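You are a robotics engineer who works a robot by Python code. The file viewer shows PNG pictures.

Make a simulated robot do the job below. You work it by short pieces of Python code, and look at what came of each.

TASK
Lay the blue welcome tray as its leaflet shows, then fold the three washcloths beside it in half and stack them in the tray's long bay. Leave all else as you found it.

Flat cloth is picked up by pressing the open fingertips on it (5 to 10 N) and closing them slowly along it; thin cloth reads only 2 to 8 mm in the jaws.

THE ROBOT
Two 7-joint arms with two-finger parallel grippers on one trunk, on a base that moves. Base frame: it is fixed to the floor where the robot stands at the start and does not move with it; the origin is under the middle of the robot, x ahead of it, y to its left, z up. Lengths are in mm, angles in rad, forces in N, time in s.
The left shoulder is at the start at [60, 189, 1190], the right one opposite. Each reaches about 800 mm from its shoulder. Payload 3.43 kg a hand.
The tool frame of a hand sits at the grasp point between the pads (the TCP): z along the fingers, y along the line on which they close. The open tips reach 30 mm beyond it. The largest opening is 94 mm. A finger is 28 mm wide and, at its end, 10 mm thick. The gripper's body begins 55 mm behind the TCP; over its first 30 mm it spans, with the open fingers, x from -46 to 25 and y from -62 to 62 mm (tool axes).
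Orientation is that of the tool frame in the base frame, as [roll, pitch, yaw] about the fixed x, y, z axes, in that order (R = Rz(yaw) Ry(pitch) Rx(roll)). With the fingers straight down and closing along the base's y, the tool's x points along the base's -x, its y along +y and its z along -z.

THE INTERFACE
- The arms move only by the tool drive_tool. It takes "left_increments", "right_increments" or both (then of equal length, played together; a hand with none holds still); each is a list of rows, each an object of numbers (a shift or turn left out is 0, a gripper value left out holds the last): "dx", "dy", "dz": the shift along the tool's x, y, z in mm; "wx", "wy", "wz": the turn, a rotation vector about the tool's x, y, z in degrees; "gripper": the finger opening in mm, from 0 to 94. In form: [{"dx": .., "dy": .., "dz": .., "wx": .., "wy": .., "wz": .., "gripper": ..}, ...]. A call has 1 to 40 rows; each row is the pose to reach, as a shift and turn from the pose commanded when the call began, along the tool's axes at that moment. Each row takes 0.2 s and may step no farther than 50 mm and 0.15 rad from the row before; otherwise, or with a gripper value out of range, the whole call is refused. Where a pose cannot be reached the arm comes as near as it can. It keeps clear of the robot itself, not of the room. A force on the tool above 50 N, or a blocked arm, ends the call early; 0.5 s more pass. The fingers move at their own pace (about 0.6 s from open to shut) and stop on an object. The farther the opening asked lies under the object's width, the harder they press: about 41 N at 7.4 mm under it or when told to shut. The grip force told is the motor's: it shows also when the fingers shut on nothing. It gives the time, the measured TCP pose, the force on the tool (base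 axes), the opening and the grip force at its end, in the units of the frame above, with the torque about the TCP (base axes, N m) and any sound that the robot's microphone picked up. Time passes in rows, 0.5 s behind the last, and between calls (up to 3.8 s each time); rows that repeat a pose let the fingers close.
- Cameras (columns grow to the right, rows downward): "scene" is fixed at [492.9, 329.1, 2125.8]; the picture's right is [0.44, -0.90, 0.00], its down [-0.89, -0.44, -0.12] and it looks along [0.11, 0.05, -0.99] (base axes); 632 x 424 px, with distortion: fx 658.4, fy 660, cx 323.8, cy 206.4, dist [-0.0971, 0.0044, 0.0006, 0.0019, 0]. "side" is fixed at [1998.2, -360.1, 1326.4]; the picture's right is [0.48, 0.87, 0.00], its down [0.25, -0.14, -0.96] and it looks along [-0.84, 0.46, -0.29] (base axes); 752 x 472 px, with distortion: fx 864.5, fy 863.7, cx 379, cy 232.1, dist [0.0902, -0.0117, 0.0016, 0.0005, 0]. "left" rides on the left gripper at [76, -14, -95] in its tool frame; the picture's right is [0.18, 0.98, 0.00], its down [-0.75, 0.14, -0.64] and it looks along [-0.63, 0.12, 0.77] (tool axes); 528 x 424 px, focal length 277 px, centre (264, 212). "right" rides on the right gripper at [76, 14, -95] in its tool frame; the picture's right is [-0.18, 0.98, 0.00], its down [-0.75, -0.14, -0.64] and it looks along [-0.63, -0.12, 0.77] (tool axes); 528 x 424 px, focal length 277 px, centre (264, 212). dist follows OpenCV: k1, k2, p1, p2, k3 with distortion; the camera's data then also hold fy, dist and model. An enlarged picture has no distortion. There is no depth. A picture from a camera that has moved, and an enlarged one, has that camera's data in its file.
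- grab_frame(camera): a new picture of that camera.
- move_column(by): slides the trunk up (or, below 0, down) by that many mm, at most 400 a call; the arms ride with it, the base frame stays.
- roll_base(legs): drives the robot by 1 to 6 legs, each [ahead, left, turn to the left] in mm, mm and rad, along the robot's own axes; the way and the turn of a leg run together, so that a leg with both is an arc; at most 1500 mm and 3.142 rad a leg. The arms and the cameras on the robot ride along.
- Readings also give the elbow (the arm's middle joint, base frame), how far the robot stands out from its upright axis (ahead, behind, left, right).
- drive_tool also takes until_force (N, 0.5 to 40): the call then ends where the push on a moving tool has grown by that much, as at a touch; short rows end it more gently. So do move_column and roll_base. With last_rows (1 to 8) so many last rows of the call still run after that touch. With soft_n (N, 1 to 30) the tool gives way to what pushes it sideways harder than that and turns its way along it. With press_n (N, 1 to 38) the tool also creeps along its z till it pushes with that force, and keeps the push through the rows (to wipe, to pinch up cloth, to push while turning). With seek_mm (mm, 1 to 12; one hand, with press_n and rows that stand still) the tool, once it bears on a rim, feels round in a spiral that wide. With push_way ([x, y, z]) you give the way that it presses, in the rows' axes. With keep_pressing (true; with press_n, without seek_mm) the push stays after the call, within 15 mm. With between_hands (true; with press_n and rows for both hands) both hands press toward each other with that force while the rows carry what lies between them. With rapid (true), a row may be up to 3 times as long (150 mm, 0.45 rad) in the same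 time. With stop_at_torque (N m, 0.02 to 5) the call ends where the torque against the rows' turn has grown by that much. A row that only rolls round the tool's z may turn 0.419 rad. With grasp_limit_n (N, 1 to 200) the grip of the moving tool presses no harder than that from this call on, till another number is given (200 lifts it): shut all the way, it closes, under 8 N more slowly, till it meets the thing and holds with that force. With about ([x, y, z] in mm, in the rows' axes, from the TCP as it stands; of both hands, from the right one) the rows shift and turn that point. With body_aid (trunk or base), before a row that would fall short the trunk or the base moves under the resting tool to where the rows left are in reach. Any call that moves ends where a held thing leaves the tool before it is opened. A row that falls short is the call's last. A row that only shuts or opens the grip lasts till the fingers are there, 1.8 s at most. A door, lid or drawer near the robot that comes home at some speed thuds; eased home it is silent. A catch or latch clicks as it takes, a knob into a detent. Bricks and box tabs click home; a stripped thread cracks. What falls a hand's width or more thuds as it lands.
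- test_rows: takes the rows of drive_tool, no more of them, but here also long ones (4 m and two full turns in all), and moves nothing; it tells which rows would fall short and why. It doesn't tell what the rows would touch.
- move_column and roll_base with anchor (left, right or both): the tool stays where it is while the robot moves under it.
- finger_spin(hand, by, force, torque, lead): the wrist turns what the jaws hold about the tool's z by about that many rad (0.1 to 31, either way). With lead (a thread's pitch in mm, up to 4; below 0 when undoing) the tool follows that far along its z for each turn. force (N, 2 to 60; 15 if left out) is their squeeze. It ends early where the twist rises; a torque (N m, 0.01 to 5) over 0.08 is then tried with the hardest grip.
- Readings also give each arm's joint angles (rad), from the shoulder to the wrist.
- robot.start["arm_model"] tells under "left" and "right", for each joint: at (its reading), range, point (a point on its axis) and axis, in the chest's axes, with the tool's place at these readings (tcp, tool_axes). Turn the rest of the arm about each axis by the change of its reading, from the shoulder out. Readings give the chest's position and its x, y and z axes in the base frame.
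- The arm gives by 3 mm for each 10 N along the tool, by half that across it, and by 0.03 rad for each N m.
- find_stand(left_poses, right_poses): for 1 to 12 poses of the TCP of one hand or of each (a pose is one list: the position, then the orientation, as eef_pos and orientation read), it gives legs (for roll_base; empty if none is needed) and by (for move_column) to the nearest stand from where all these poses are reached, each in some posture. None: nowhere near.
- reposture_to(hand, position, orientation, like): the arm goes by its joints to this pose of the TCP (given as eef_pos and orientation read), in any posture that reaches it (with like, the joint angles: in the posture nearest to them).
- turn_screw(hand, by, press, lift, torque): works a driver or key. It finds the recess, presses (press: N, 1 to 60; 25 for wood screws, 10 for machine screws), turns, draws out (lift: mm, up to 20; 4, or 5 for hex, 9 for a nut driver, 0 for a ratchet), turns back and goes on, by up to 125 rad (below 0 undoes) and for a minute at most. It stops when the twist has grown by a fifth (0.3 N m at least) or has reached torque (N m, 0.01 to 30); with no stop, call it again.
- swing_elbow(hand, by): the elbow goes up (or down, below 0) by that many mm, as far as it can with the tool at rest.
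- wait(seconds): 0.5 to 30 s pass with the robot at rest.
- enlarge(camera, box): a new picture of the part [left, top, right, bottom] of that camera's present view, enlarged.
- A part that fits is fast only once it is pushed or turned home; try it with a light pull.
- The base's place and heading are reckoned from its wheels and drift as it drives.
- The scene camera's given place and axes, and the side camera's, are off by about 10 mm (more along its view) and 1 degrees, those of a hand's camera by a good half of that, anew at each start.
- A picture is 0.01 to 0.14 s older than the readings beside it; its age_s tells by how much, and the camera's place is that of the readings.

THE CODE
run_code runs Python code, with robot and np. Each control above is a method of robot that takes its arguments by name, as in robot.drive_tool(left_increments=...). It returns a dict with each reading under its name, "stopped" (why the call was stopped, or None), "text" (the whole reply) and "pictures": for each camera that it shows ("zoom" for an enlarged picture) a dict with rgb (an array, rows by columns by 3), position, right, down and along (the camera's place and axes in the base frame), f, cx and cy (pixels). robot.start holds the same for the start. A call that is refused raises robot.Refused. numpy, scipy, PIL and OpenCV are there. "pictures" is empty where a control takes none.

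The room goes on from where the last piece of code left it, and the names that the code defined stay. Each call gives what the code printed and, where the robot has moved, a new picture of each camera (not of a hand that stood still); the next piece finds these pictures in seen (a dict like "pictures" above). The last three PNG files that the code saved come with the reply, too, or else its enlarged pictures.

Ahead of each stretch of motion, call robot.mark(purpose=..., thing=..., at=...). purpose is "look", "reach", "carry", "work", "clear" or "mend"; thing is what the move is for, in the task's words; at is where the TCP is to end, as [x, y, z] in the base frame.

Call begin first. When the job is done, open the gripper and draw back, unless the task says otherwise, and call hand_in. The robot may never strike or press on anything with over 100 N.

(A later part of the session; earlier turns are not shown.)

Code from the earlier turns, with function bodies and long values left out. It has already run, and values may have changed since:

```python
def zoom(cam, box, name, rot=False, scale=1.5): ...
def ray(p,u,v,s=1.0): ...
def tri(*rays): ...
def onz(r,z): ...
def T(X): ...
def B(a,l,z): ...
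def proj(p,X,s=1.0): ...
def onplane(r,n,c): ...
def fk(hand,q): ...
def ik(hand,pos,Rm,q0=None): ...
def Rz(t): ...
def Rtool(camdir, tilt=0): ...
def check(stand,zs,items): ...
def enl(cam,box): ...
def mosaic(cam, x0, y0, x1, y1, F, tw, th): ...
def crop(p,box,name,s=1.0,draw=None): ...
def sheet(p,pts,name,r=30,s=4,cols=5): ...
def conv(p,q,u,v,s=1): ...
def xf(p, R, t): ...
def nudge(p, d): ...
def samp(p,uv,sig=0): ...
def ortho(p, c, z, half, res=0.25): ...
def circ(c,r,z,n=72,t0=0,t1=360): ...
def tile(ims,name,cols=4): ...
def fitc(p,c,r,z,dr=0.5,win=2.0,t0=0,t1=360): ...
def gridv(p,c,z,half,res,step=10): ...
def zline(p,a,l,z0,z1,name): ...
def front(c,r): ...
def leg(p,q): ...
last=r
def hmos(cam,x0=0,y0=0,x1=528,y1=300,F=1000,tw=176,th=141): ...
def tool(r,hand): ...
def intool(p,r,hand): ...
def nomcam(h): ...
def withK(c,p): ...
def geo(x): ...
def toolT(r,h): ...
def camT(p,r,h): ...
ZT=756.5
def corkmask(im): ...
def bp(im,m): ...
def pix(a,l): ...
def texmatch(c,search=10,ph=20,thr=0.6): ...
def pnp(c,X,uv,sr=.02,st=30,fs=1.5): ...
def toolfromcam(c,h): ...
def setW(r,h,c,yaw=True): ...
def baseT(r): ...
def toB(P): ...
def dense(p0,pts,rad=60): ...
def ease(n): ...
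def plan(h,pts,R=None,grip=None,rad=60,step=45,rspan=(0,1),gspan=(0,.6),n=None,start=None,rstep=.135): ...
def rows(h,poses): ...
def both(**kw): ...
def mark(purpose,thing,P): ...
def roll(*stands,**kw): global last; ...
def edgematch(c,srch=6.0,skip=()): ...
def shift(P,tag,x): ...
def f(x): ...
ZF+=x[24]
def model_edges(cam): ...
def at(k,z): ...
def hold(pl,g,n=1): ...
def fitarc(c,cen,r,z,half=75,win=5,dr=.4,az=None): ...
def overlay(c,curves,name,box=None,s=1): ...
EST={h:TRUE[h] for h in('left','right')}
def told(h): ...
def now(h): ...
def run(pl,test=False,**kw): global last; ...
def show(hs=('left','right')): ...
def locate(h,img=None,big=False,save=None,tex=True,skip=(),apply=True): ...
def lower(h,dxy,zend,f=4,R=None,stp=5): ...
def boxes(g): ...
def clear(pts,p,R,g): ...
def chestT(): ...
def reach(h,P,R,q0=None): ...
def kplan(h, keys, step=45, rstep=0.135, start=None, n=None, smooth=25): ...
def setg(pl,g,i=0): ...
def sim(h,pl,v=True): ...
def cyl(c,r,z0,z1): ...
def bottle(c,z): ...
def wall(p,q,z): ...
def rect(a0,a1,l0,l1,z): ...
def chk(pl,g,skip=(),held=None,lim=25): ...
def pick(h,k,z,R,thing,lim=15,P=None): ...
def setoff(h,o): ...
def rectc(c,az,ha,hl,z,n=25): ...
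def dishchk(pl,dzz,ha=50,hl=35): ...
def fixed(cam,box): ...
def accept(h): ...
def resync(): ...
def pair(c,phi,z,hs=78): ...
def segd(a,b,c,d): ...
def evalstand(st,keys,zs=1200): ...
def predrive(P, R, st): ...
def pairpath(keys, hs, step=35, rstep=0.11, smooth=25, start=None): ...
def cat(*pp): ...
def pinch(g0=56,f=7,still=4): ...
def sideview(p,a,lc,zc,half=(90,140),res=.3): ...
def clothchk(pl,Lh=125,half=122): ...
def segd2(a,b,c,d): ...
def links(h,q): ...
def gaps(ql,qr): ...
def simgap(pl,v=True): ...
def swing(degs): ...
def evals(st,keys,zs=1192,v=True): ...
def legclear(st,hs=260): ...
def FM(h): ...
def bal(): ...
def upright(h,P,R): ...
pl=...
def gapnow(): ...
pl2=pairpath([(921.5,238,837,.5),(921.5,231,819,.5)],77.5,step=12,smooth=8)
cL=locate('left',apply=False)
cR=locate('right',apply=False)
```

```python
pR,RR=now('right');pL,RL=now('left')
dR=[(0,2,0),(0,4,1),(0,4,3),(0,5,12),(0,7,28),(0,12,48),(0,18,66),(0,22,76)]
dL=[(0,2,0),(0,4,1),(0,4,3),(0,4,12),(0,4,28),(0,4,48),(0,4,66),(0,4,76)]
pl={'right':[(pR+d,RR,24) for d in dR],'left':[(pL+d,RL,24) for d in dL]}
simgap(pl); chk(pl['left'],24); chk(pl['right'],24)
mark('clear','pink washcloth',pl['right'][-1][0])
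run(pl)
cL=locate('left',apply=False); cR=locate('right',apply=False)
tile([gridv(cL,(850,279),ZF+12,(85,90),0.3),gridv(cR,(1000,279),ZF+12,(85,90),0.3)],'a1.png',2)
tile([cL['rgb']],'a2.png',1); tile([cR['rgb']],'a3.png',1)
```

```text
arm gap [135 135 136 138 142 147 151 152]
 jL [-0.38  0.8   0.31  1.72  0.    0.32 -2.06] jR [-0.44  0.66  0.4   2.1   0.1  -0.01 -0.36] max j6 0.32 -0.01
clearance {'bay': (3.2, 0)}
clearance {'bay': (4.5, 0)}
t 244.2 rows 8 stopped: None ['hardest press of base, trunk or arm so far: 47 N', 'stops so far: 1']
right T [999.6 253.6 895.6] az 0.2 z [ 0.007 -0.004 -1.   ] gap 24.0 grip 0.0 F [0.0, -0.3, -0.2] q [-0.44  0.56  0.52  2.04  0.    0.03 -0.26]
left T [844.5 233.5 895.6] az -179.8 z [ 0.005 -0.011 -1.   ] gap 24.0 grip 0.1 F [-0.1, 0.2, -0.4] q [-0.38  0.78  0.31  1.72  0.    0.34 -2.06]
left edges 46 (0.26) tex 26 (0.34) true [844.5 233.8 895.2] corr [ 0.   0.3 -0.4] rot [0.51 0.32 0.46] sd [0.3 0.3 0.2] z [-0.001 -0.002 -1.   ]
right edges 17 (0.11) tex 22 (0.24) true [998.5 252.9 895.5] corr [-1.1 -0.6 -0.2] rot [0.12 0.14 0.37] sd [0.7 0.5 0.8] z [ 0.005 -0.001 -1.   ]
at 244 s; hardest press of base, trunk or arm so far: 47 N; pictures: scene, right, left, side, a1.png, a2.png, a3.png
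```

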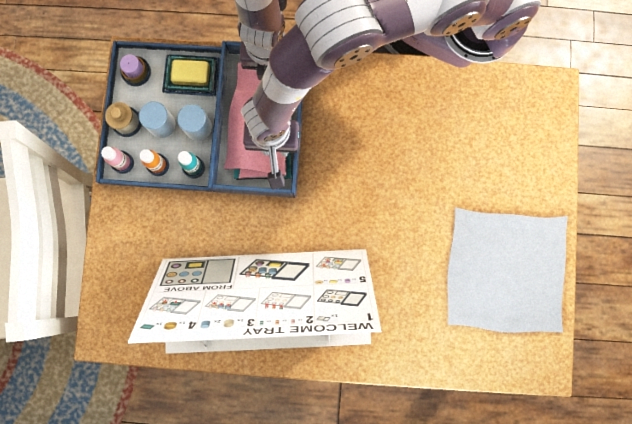

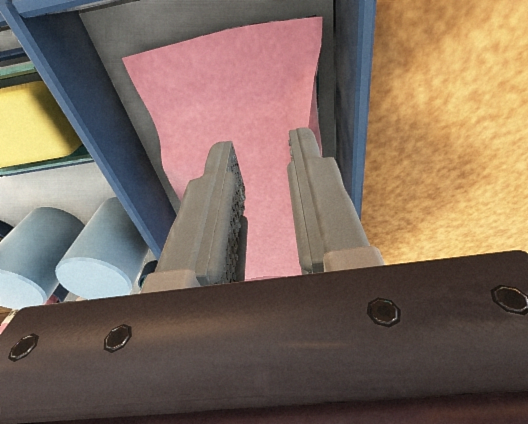

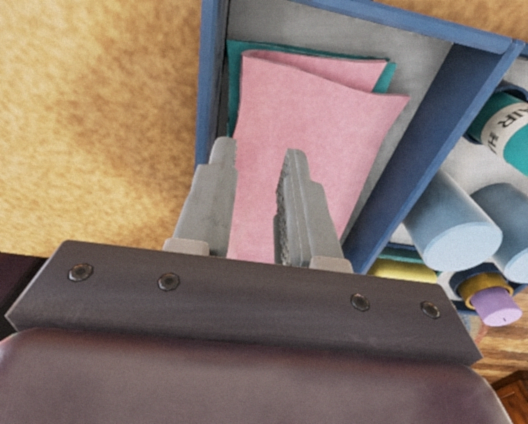

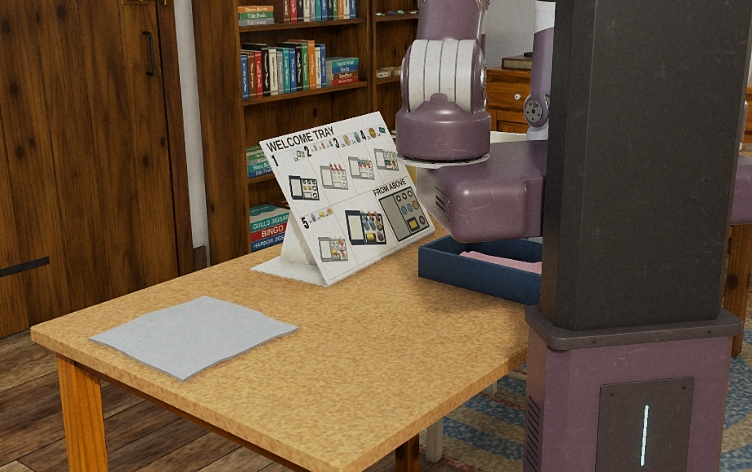

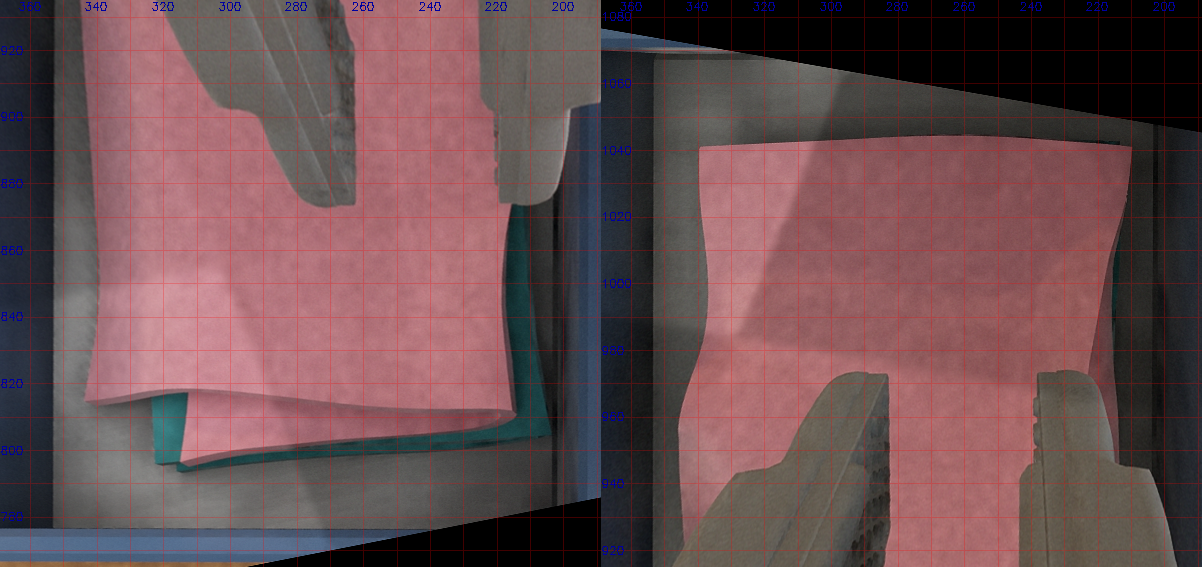

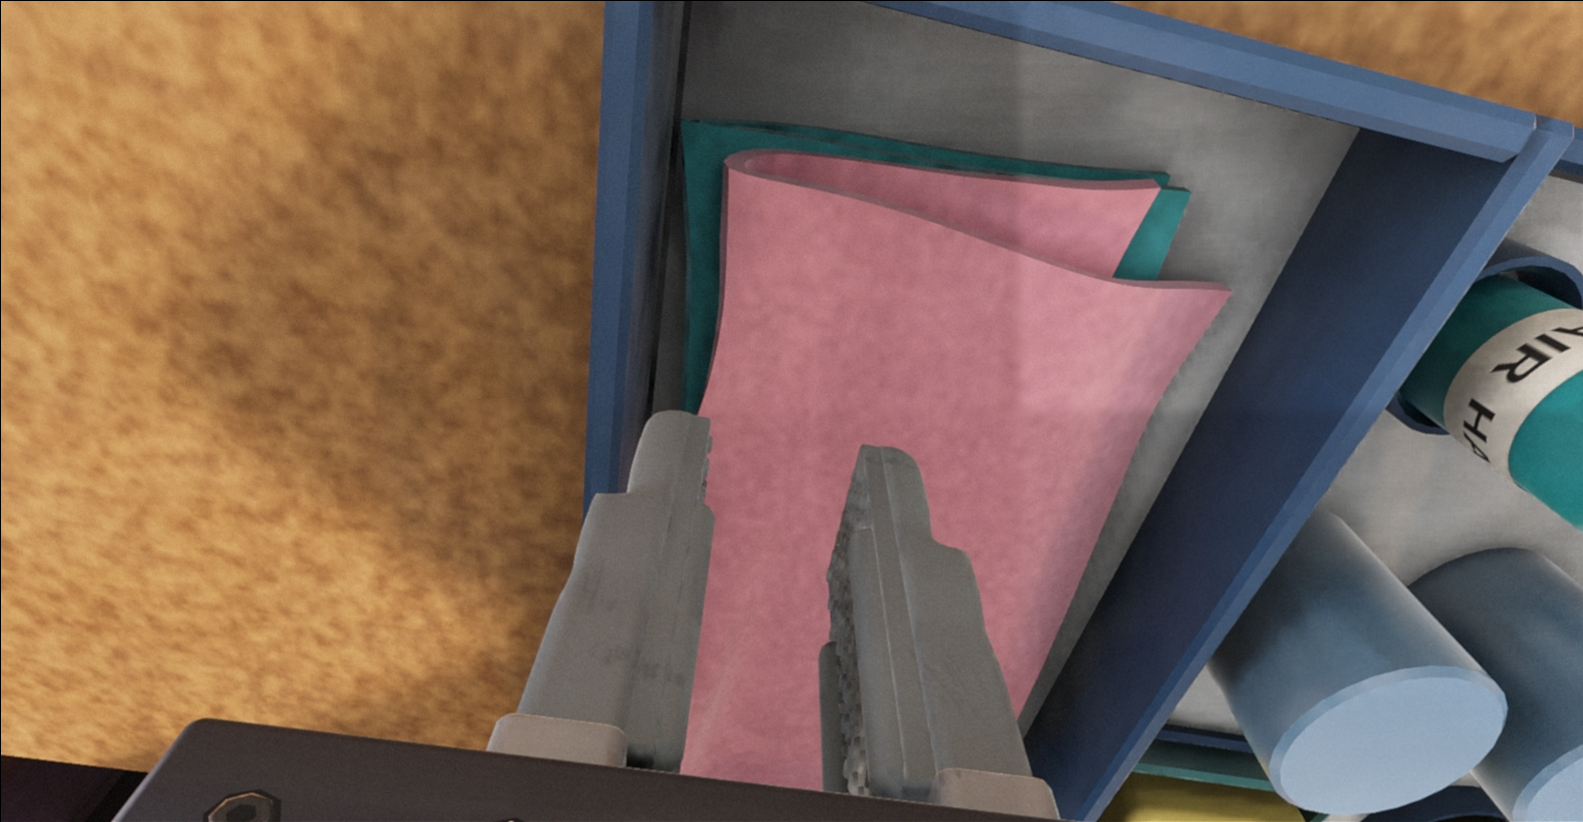

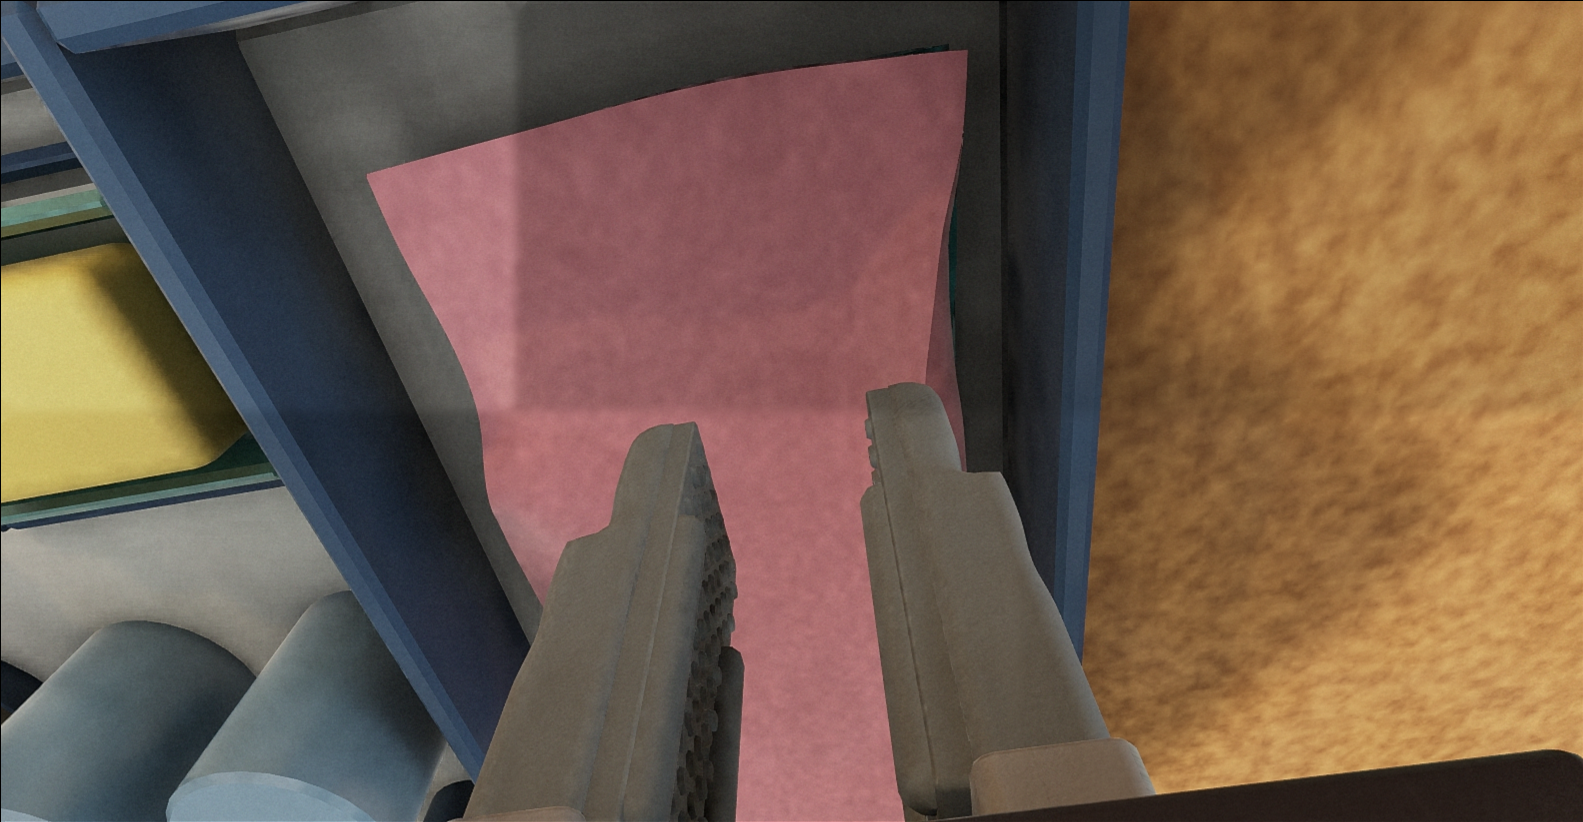

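```python
accept('left'); accept('right')
PG=89.5; cG=np.array([647.3,-258.7])
def arc(s0,s1,n=12):
    # base poses along one leg (way and turn together)
    d=np.array(leg(s0,s1)); out=[]
    for u in np.linspace(0,1,n+1):
        th=d[2]*u
        if abs(d[2])<1e-6: v=d[:2]*u
        else: v=np.array([[np.sin(th),-(1-np.cos(th))],[1-np.cos(th),np.sin(th)]])@d[:2]/d[2]
        w=(Rz(s0[2])@np.r_[v,0])[:2]; out.append((s0[0]+w[0],s0[1]+w[1],s0[2]+np.degrees(th)))
    return out
b=baseT(last)
for st in [(1080,-20,180),(1100,-10,185),(1080,0,185),(1070,10,190)]:
    A=arc(b,st); print(st,np.round(A[-1]),min(legclear(x)[0] for x in A),min(legclear(x)[1] for x in A),legclear(st))
    evals(st,[('pinch',cG,PG,792),('lift',cG,PG,985)])
```

```text
(1080, -20, 180) [1080.  -20.  180.] 41 87 (41, 87)
pinch   l [433. 317.] e  0 j4 1.63 j6 0.19 j7 -1.92| r [432. 161.] e  0 j4 0.98 j6 0.66 j7 -0.81| gap 155 sh 275
lift    l [433. 317.] e  0 j4 1.70 j6 0.55 j7 -1.91| r [432. 161.] e  0 j4 1.44 j6 0.86 j7 -0.81| gap 152 sh 293
(1100, -10, 185) [1100.  -10.  185.] 42 97 (42, 97)
pinch   l [480. 286.] e  0 j4 1.23 j6 0.37 j7 -1.90| r [465. 131.] e  0 j4 1.02 j6 0.68 j7 -0.81| gap 154 sh 296
lift    l [480. 286.] e  0 j4 1.47 j6 0.67 j7 -1.90| r [465. 131.] e  0 j4 1.03 j6 0.93 j7 -0.81| gap 151 sh 307
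(1080, 0, 185) [1080.    0.  185.] 54 77 (54, 77)
pinch   l [461. 298.] e  0 j4 1.50 j6 0.27 j7 -1.94| r [446. 142.] e  0 j4 0.68 j6 0.73 j7 -0.77| gap 154 sh 286
lift    l [461. 298.] e  0 j4 1.69 j6 0.59 j7 -1.94| r [446. 142.] e  0 j4 1.43 j6 0.85 j7 -0.76| gap 151 sh 302
(1070, 10, 190) [1070.   10.  190.] 56 56 (56, 56)
pinch   l [477. 268.] e  0 j4 1.51 j6 0.30 j7 -1.95| r [449. 115.] e  0 j4 1.00 j6 0.60 j7 -0.72| gap 154 sh 297
lift    l [477. 268.] e  0 j4 1.64 j6 0.61 j7 -1.95| r [449. 115.] e  0 j4 1.54 j6 0.80 j7 -0.72| gap 151 sh 313
at 244 s; hardest press of base, trunk or arm so far: 47 N; pictures: none, as the robot has not moved
```

```python
SG=(1075,5,188)
qg=pair(cG,PG,855,78); qg['left'][0][0]-=6; qg['right'][0][0]-=2
PL_,RL_=predrive(*qg['left'],SG); PR_,RR_=predrive(*qg['right'],SG); print(PL_.round(0),PR_.round(0),np.degrees(np.arctan2(RL_[1,0],RL_[0,0])))
A=arc(baseT(last),SG)
def ride(P,R,A): 
    b=A[0]; return [(Rz(s[2]-b[2])@(P-[b[0],b[1],0])+[s[0],s[1],0],Rz(s[2]-b[2])@R,None) for s in A]
chk(ride(PL_,RL_,A),56,lim=80); chk(ride(PR_,RR_,A),56,lim=80)
pl=both(left=dict(pts=[(800,160,895),PL_],R=RL_,grip=56,rad=60,step=36),
        right=dict(pts=[(985,268,895),(888,284,872),(875,285,845),(875,285,820)],R=Rtool(-2),rad=40,step=28))
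simgap(pl); chk(pl['left'],56,lim=60); chk(pl['right'],24); run(pl,test=True)
for a,b in zip(pl['left'],pl['right']): print(a[0].round(0),b[0].round(0))
```

```text
[652.  91. 855.] [772. 191. 855.] -138.69543135626645
clearance {'leaf': (0.0, 0)}
clearance {'bay': (7.9, 0), 'leaf': (1.6, 6)}
arm gap [156 164 180 198 218 237 264 285 297]
 jL [ 0.22  0.97  0.27  1.52  0.    0.38 -1.94] jR [-0.45  1.02  0.34  1.48 -0.    0.3  -0.22] max j6 0.38 0.32
clearance {'bay': (37.6, 4), 'leaf': (0.0, 7)}
clearance {}
9 rows: every row is in reach
[838. 224. 895.] [993. 258. 895.]
[826. 203. 895.] [978. 266. 893.]
[804. 176. 893.] [956. 273. 888.]
[777. 152. 888.] [932. 277. 882.]
[747. 135. 881.] [909. 281. 876.]
[715. 120. 872.] [887. 284. 866.]
[684. 105. 864.] [877. 285. 844.]
[663.  96. 858.] [875. 285. 828.]
[652.  91. 855.] [875. 285. 820.]
at 244 s; hardest press of base, trunk or arm so far: 47 N; pictures: scene, side
```

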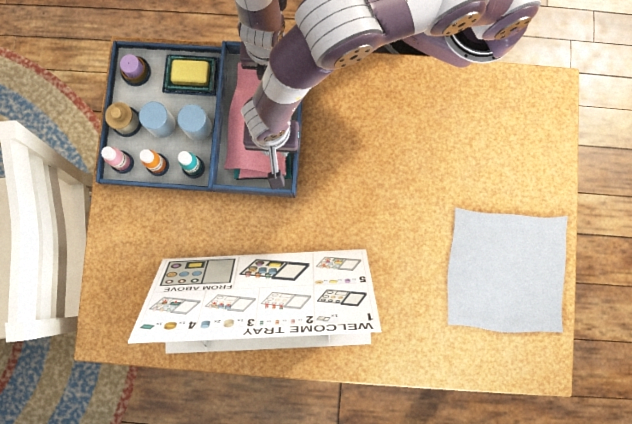

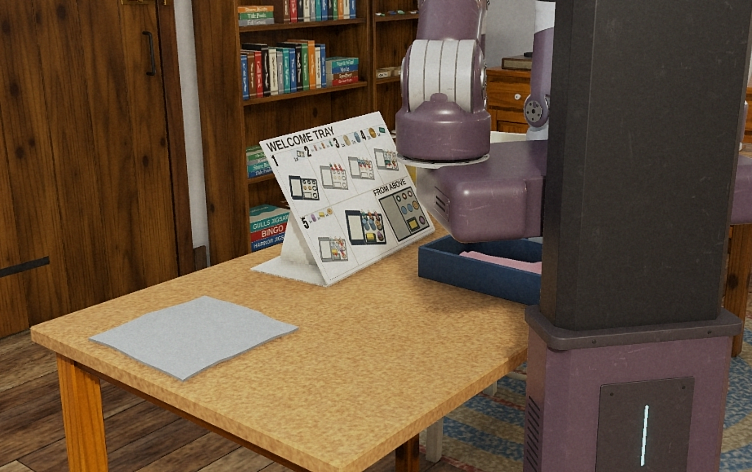

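```python
qr_=pair(cG+[105,-10],PG,885,85)
PL_,RL_=predrive(*qr_['left'],SG); PR_,RR_=predrive(*qr_['right'],SG); print(PL_.round(0),PR_.round(0))
chk(ride(PL_,RL_,A),56,lim=100); chk(ride(PR_,RR_,A),56,lim=100)
pl=both(left=dict(pts=[(800,140,895),PL_],R=RL_,grip=56,rad=60,step=38),
        right=dict(pts=[(985,268,895),(888,284,872),(875,285,845),(875,285,820)],R=Rtool(-2),rad=40,step=28))
simgap(pl); chk(pl['left'],56,lim=80); chk(pl['right'],24); run(pl,test=True)
```

```text
[714.  -3. 885.] [841. 109. 885.]
clearance {'leaf': (57.4, 0)}
clearance {'bay': (57.4, 0)}
arm gap [156 162 176 193 215 240 267 300 324 332]
 jL [ 0.38  0.7   0.41  1.89  0.01  0.14 -2.11] jR [-0.45  1.02  0.35  1.48 -0.    0.3  -0.22] max j6 0.31 0.32
clearance {'bay': (46.0, 3), 'leaf': (57.4, 9)}
clearance {}
10 rows: every row is in reach
at 244 s; hardest press of base, trunk or arm so far: 47 N; pictures: scene, side
```

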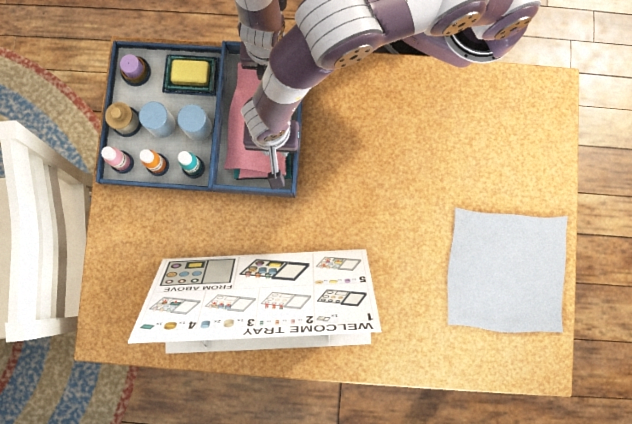

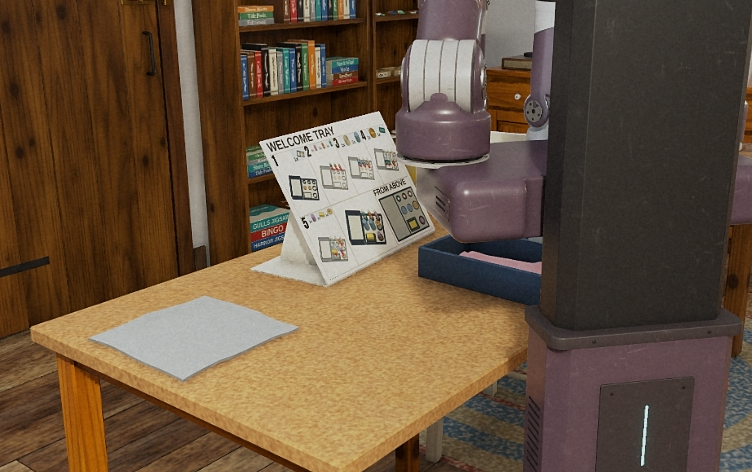

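```python
greyref=fixed('scene',[420,195,600,345])
mark('reach','pink washcloth (top layer)',pl['right'][-1][0])
run(pl)
cR=locate('right',apply=False)
b0=fixed('scene',[200,110,320,205])
tile([gridv(b0,(850,279),ZF+12,(85,90),0.3),gridv(greyref,cG,ZT+3,150,0.5)],'a1.png',2)
```

```text
left off aim by [-3.1  2.3  0.7] 0.016
t 247.3 rows 10 stopped: None ['hardest press of base, trunk or arm so far: 47 N', 'stops so far: 1']
left T [710.6  -1.  885.7] az -139.3 z [ 0.009 -0.006 -1.   ] gap 56.0 grip 0.1 F [0.0, 0.3, 0.1] q [ 0.37  0.73  0.35  1.92 -0.01  0.15 -2.09]
right T [874.9 285.8 819.2] az -2.2 z [ 0.004 -0.004 -1.   ] gap 24.0 grip 0.1 F [-0.1, -0.6, 0.0] q [-0.44  1.01  0.38  1.46  0.01  0.3  -0.23]
right edges 33 (0.12) tex 0 (-1.00) true [873.2 284.5 820.2] corr [-1.7 -1.3  1.1] rot [ 0.24 -0.1   0.12] sd [1.3 0.5 0.8] z [ 0.006  0.    -1.   ]
at 247 s; hardest press of base, trunk or arm so far: 47 N; pictures: scene, right, left, side, a1.png
```

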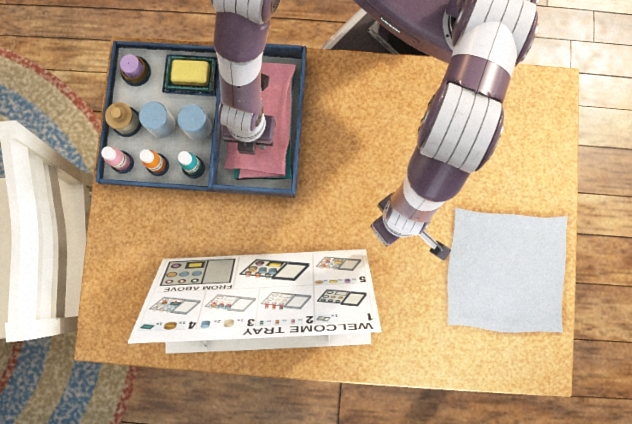

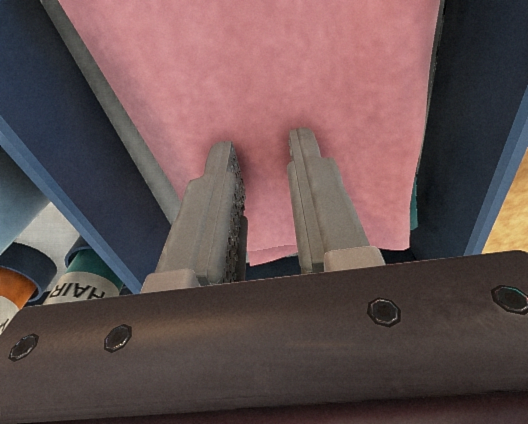

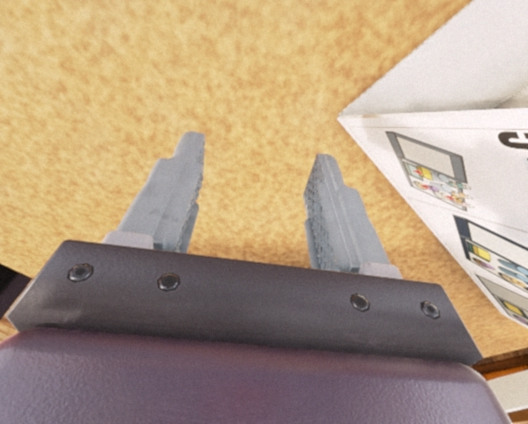

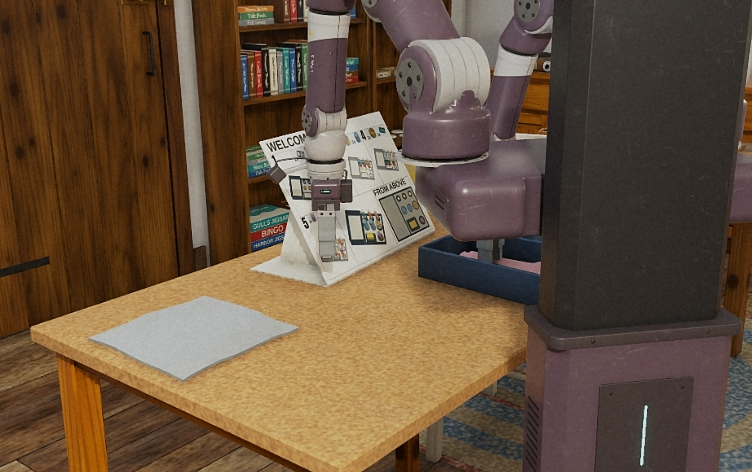

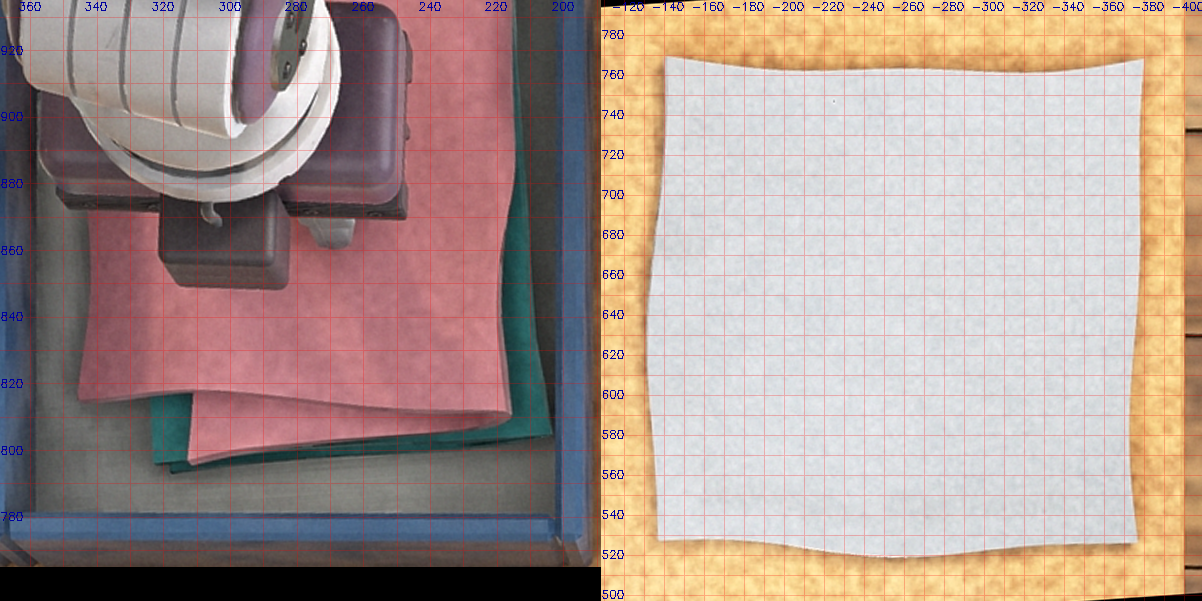

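```python
accept('right')
def smooth(d,deg,us=(0,0,0,0,.12,.3,.5,.7,.88,1)):
    p,R=now('right'); return [(p+np.r_[d,0]*u,Rz(deg*u)@R,None) for u in us]
pl=smooth((-10,-21),4.5)
mark('work','pink washcloth (smooth the top layer)',pl[-1][0])
run({'right':pl},press_n=3)
b2=fixed('scene',[190,25,340,205])
b1=fixed('scene',[200,110,320,205])
tile([gridv(b1,(850,279),ZF+14,(85,90),0.3),gridv(b2,(922,279),ZF+14,(160,90),0.55)],'a1.png',2)
```

```text
right off aim by [ 0.4  0.1 -5. ] 0.005
t 250.0 rows 10 stopped: None ['hardest press of base, trunk or arm so far: 47 N', 'stops so far: 1']
right T [863.6 263.5 815.2] az 2.2 z [ 0.002  0.002 -1.   ] gap 24.0 grip 0.0 F [-0.5, 1.5, 1.6] q [-0.5   1.03  0.37  1.43 -0.01  0.3  -0.24]
at 250 s; hardest press of base, trunk or arm so far: 47 N; pictures: scene, right, side, a1.png
```

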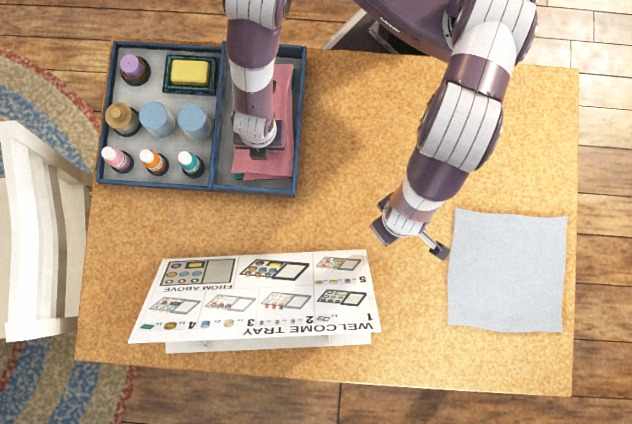

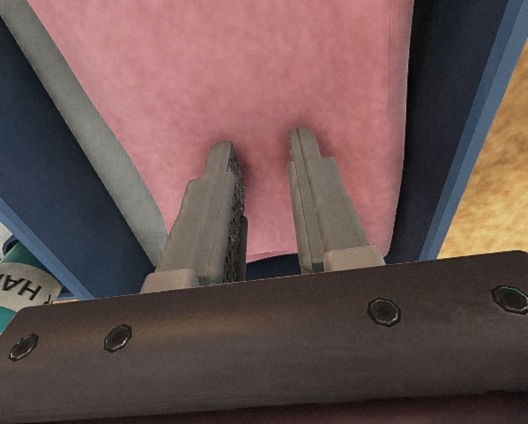

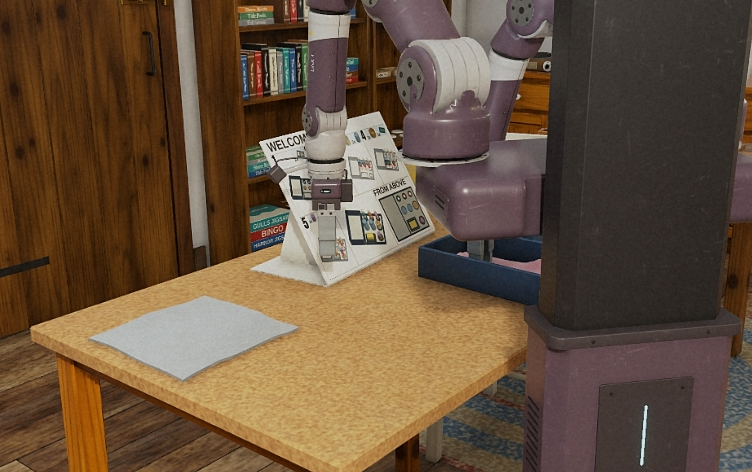

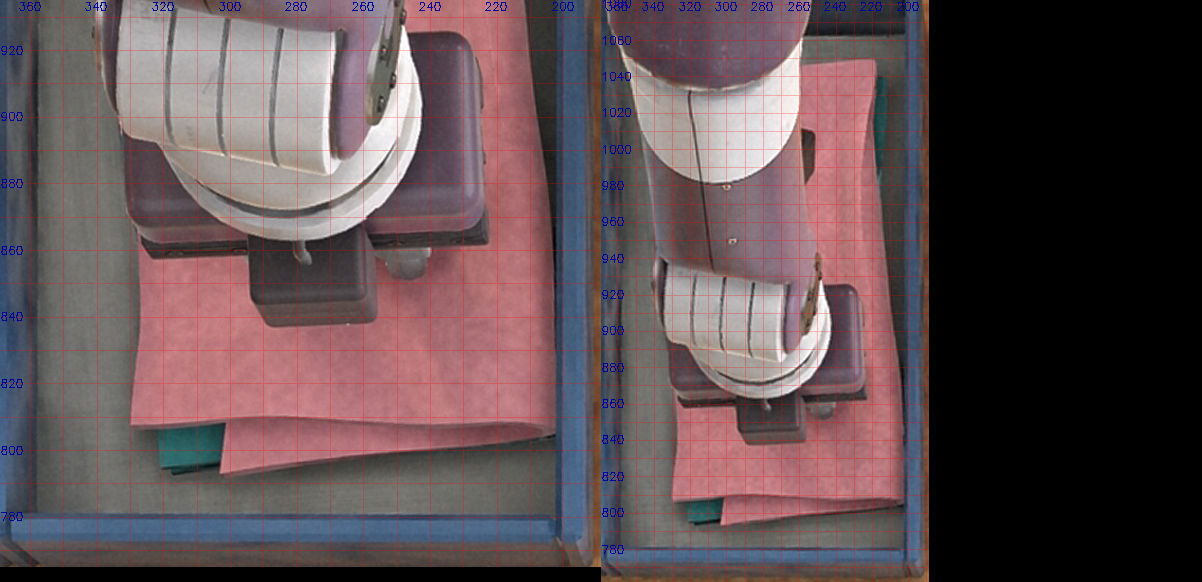

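```python
p,R=now('right'); EST['right']=(p,Rtool(2.4))
pl=smooth((-7,-13),0,us=(0,.15,.35,.55,.75,.9,1))
mark('work','pink washcloth (smooth the top layer)',pl[-1][0])
run({'right':pl},press_n=3)
b2=fixed('scene',[190,25,340,205])
b1=fixed('scene',[200,110,320,205])
tile([gridv(b1,(850,279),ZF+14,(85,90),0.3),gridv(b2,(922,279),ZF+14,(160,90),0.55)],'a1.png',2)
tile([hmos('right',F=831,y1=270)['rgb']],'a2.png',1)
```

```text
t 251.8 rows 7 stopped: None ['hardest press of base, trunk or arm so far: 47 N', 'stops so far: 1']
right T [856.8 250.8 814. ] az 2.2 z [ 0.003  0.002 -1.   ] gap 24.0 grip 0.1 F [0.3, 2.3, 2.3] q [-0.53  1.04  0.36  1.41 -0.01  0.32 -0.2 ]
at 253 s; hardest press of base, trunk or arm so far: 47 N; pictures: scene, right, side, a1.png, a2.png
```

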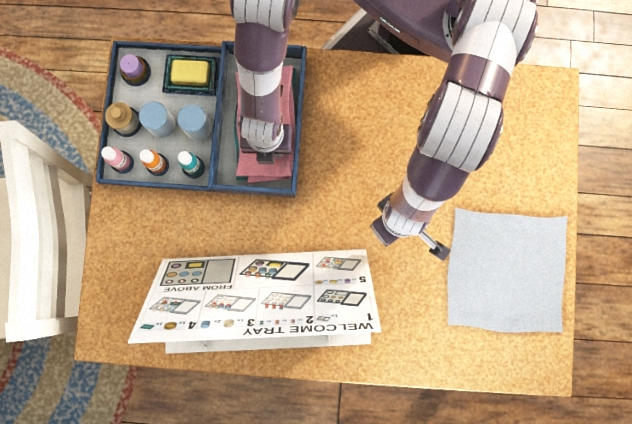

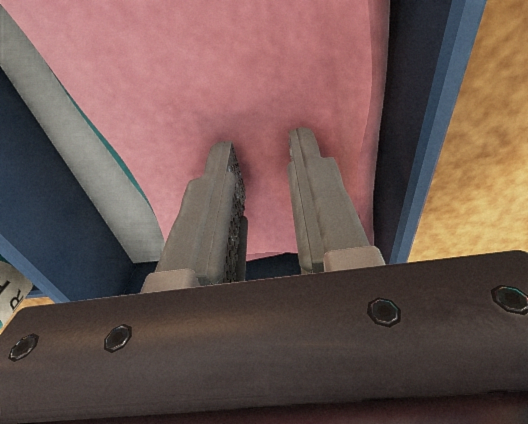

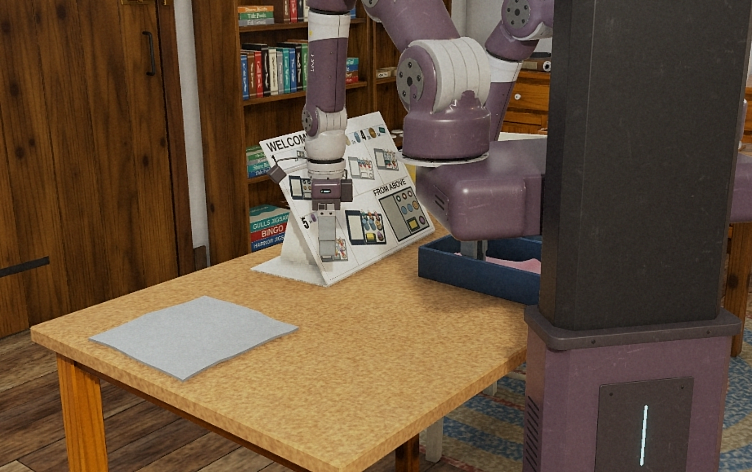

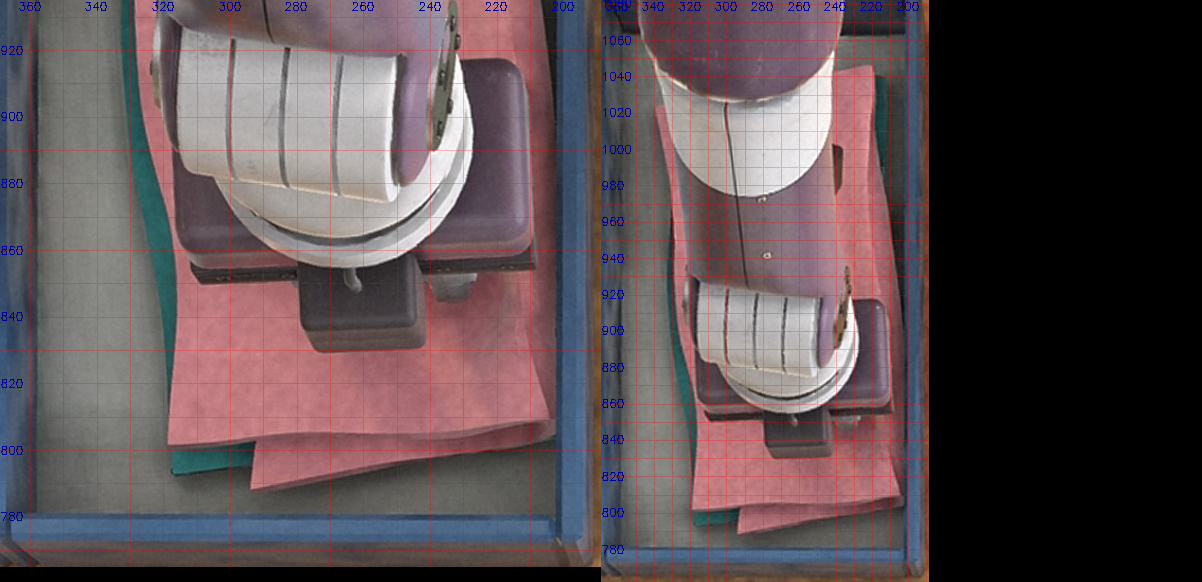

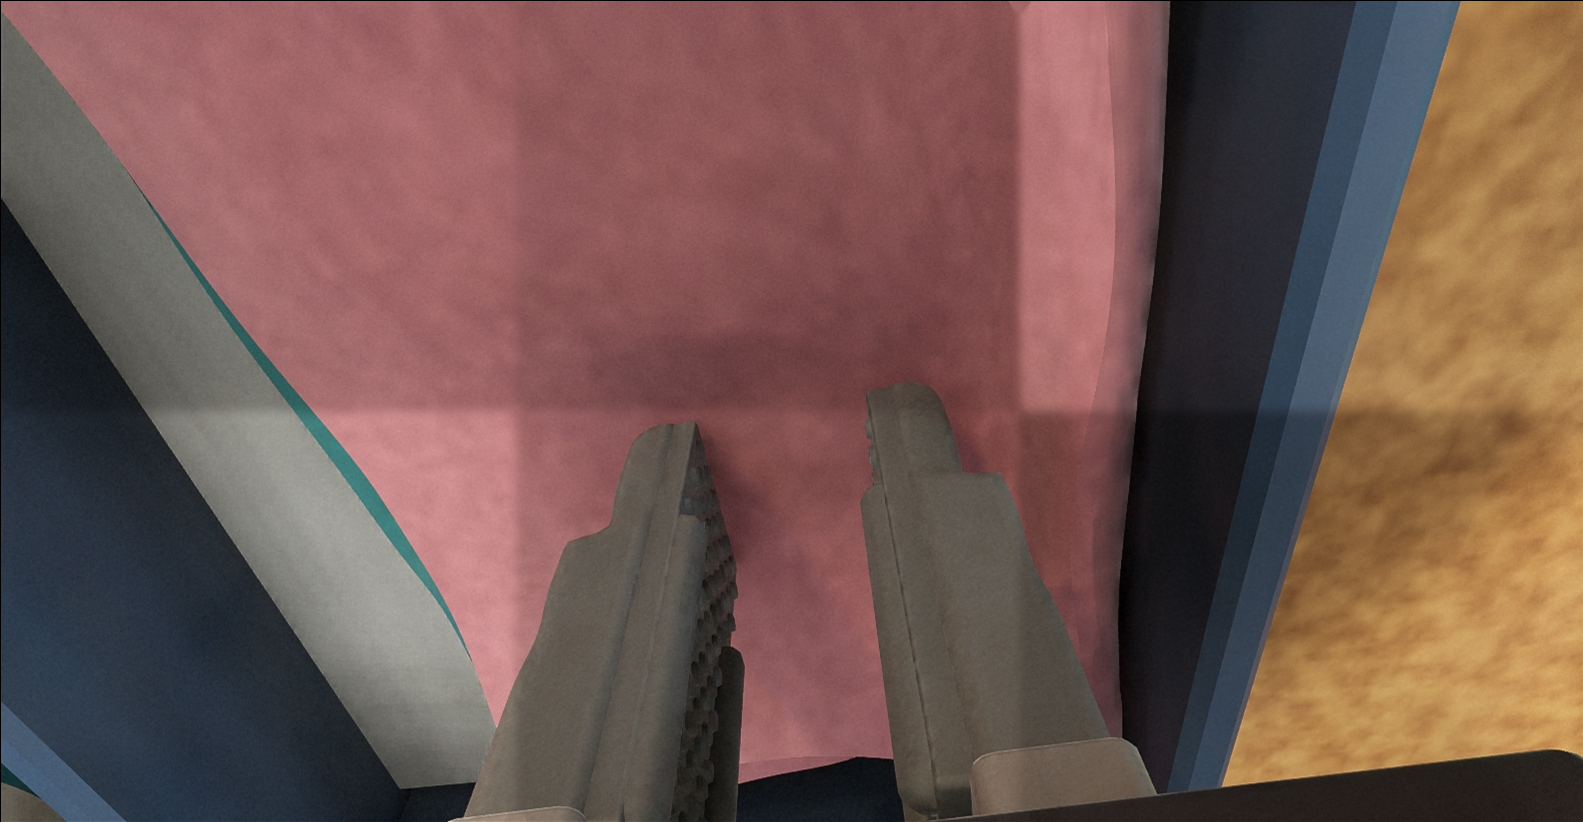

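```python
p,R=now('right'); EST['right']=(p,Rtool(2.4))
pl=smooth((13,28),-5,us=(0,0,.1,.27,.45,.63,.8,.93,1))
mark('mend','pink washcloth (square it on the stack)',pl[-1][0])
run({'right':pl},press_n=5)
b2=fixed('scene',[190,25,340,205])
b1=fixed('scene',[200,110,320,205])
tile([gridv(b1,(850,279),ZF+14,(85,90),0.3),gridv(b2,(922,279),ZF+14,(160,90),0.55)],'a1.png',2)
```

```text
right off aim by [-1.7 -2.2 -1.5] 0.01
t 255.6 rows 9 stopped: None ['hardest press of base, trunk or arm so far: 47 N', 'stops so far: 1']
right T [868.1 276.7 812.5] az -2.6 z [-0.005 -0.008 -1.   ] gap 23.8 grip 0.0 F [-0.4, -4.5, 4.5] q [-0.46  1.03  0.38  1.43  0.03  0.29 -0.23]
at 256 s; hardest press of base, trunk or arm so far: 47 N; pictures: scene, right, side, a1.png
```

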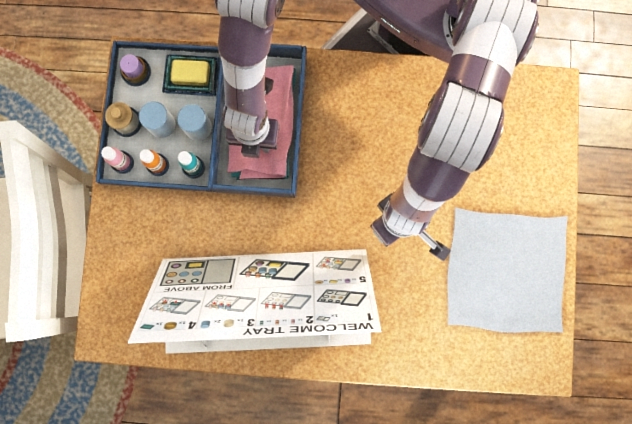

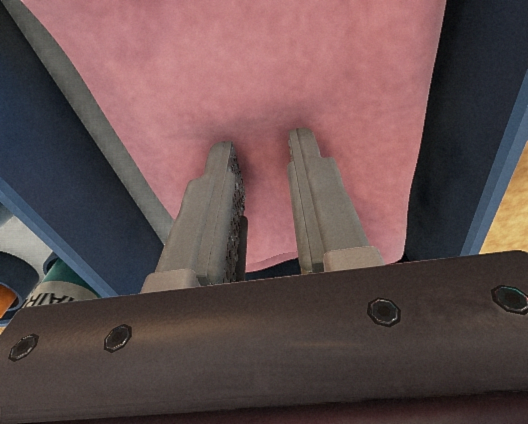

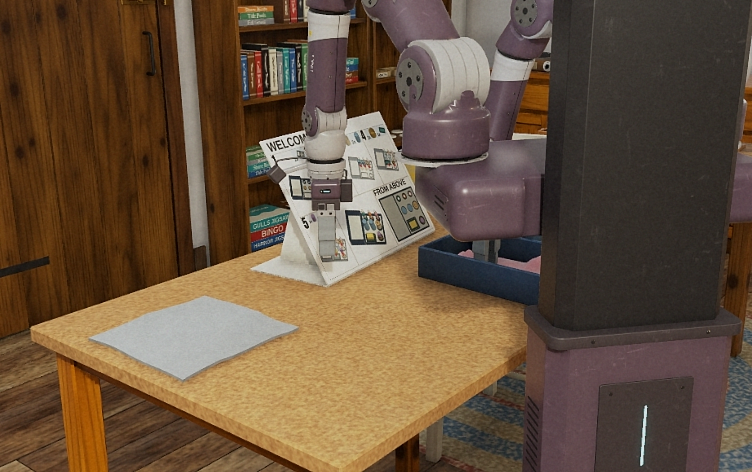

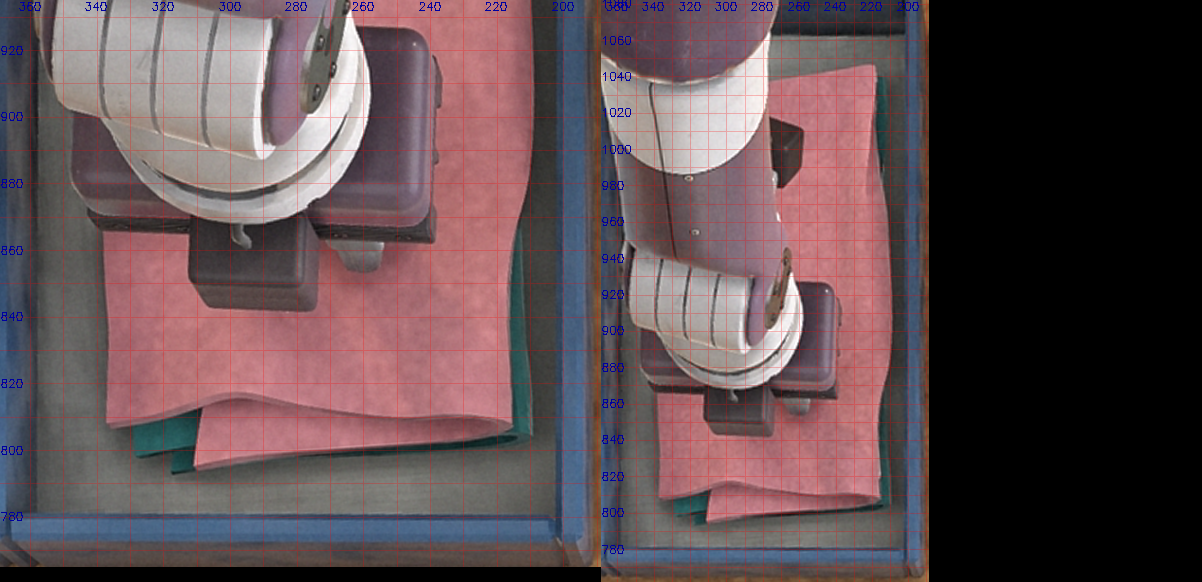

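```python
EST['right']=(np.array([869.8,278.9,811.1]),Rtool(-2.6))
pl=[(np.array(p),Rtool(-2.6),None) for p in [(869,278,817.),(870,279,823.),(875,285,825.),(880,290,822.),(881,291,818.5)]]
mark('work','pink washcloth (smooth the top layer)',pl[-1][0])
run({'right':pl})
cR=locate('right',apply=False)
b1=fixed('scene',[200,110,320,205])
tile([gridv(b1,(850,279),ZF+14,(85,90),0.3)],'a1.png',1); tile([cR['rgb']],'a2.png',1)
```

```text
t 256.8 rows 5 stopped: None ['hardest press of base, trunk or arm so far: 47 N', 'stops so far: 1']
right T [880.7 290.4 818.3] az -2.7 z [-0.002 -0.006 -1.   ] gap 24.0 grip 0.0 F [0.0, -1.0, 0.0] q [-0.42  1.    0.4   1.47  0.03  0.27 -0.26]
right edges 23 (0.06) tex 0 (-1.00) true [881.6 290.7 819.1] corr [0.9 0.3 0.8] rot [ 0.09 -0.07  0.16] sd [1.6 0.5 1.2] z [-0.001 -0.005 -1.   ]
at 257 s; hardest press of base, trunk or arm so far: 47 N; pictures: scene, right, side, a1.png, a2.png
```

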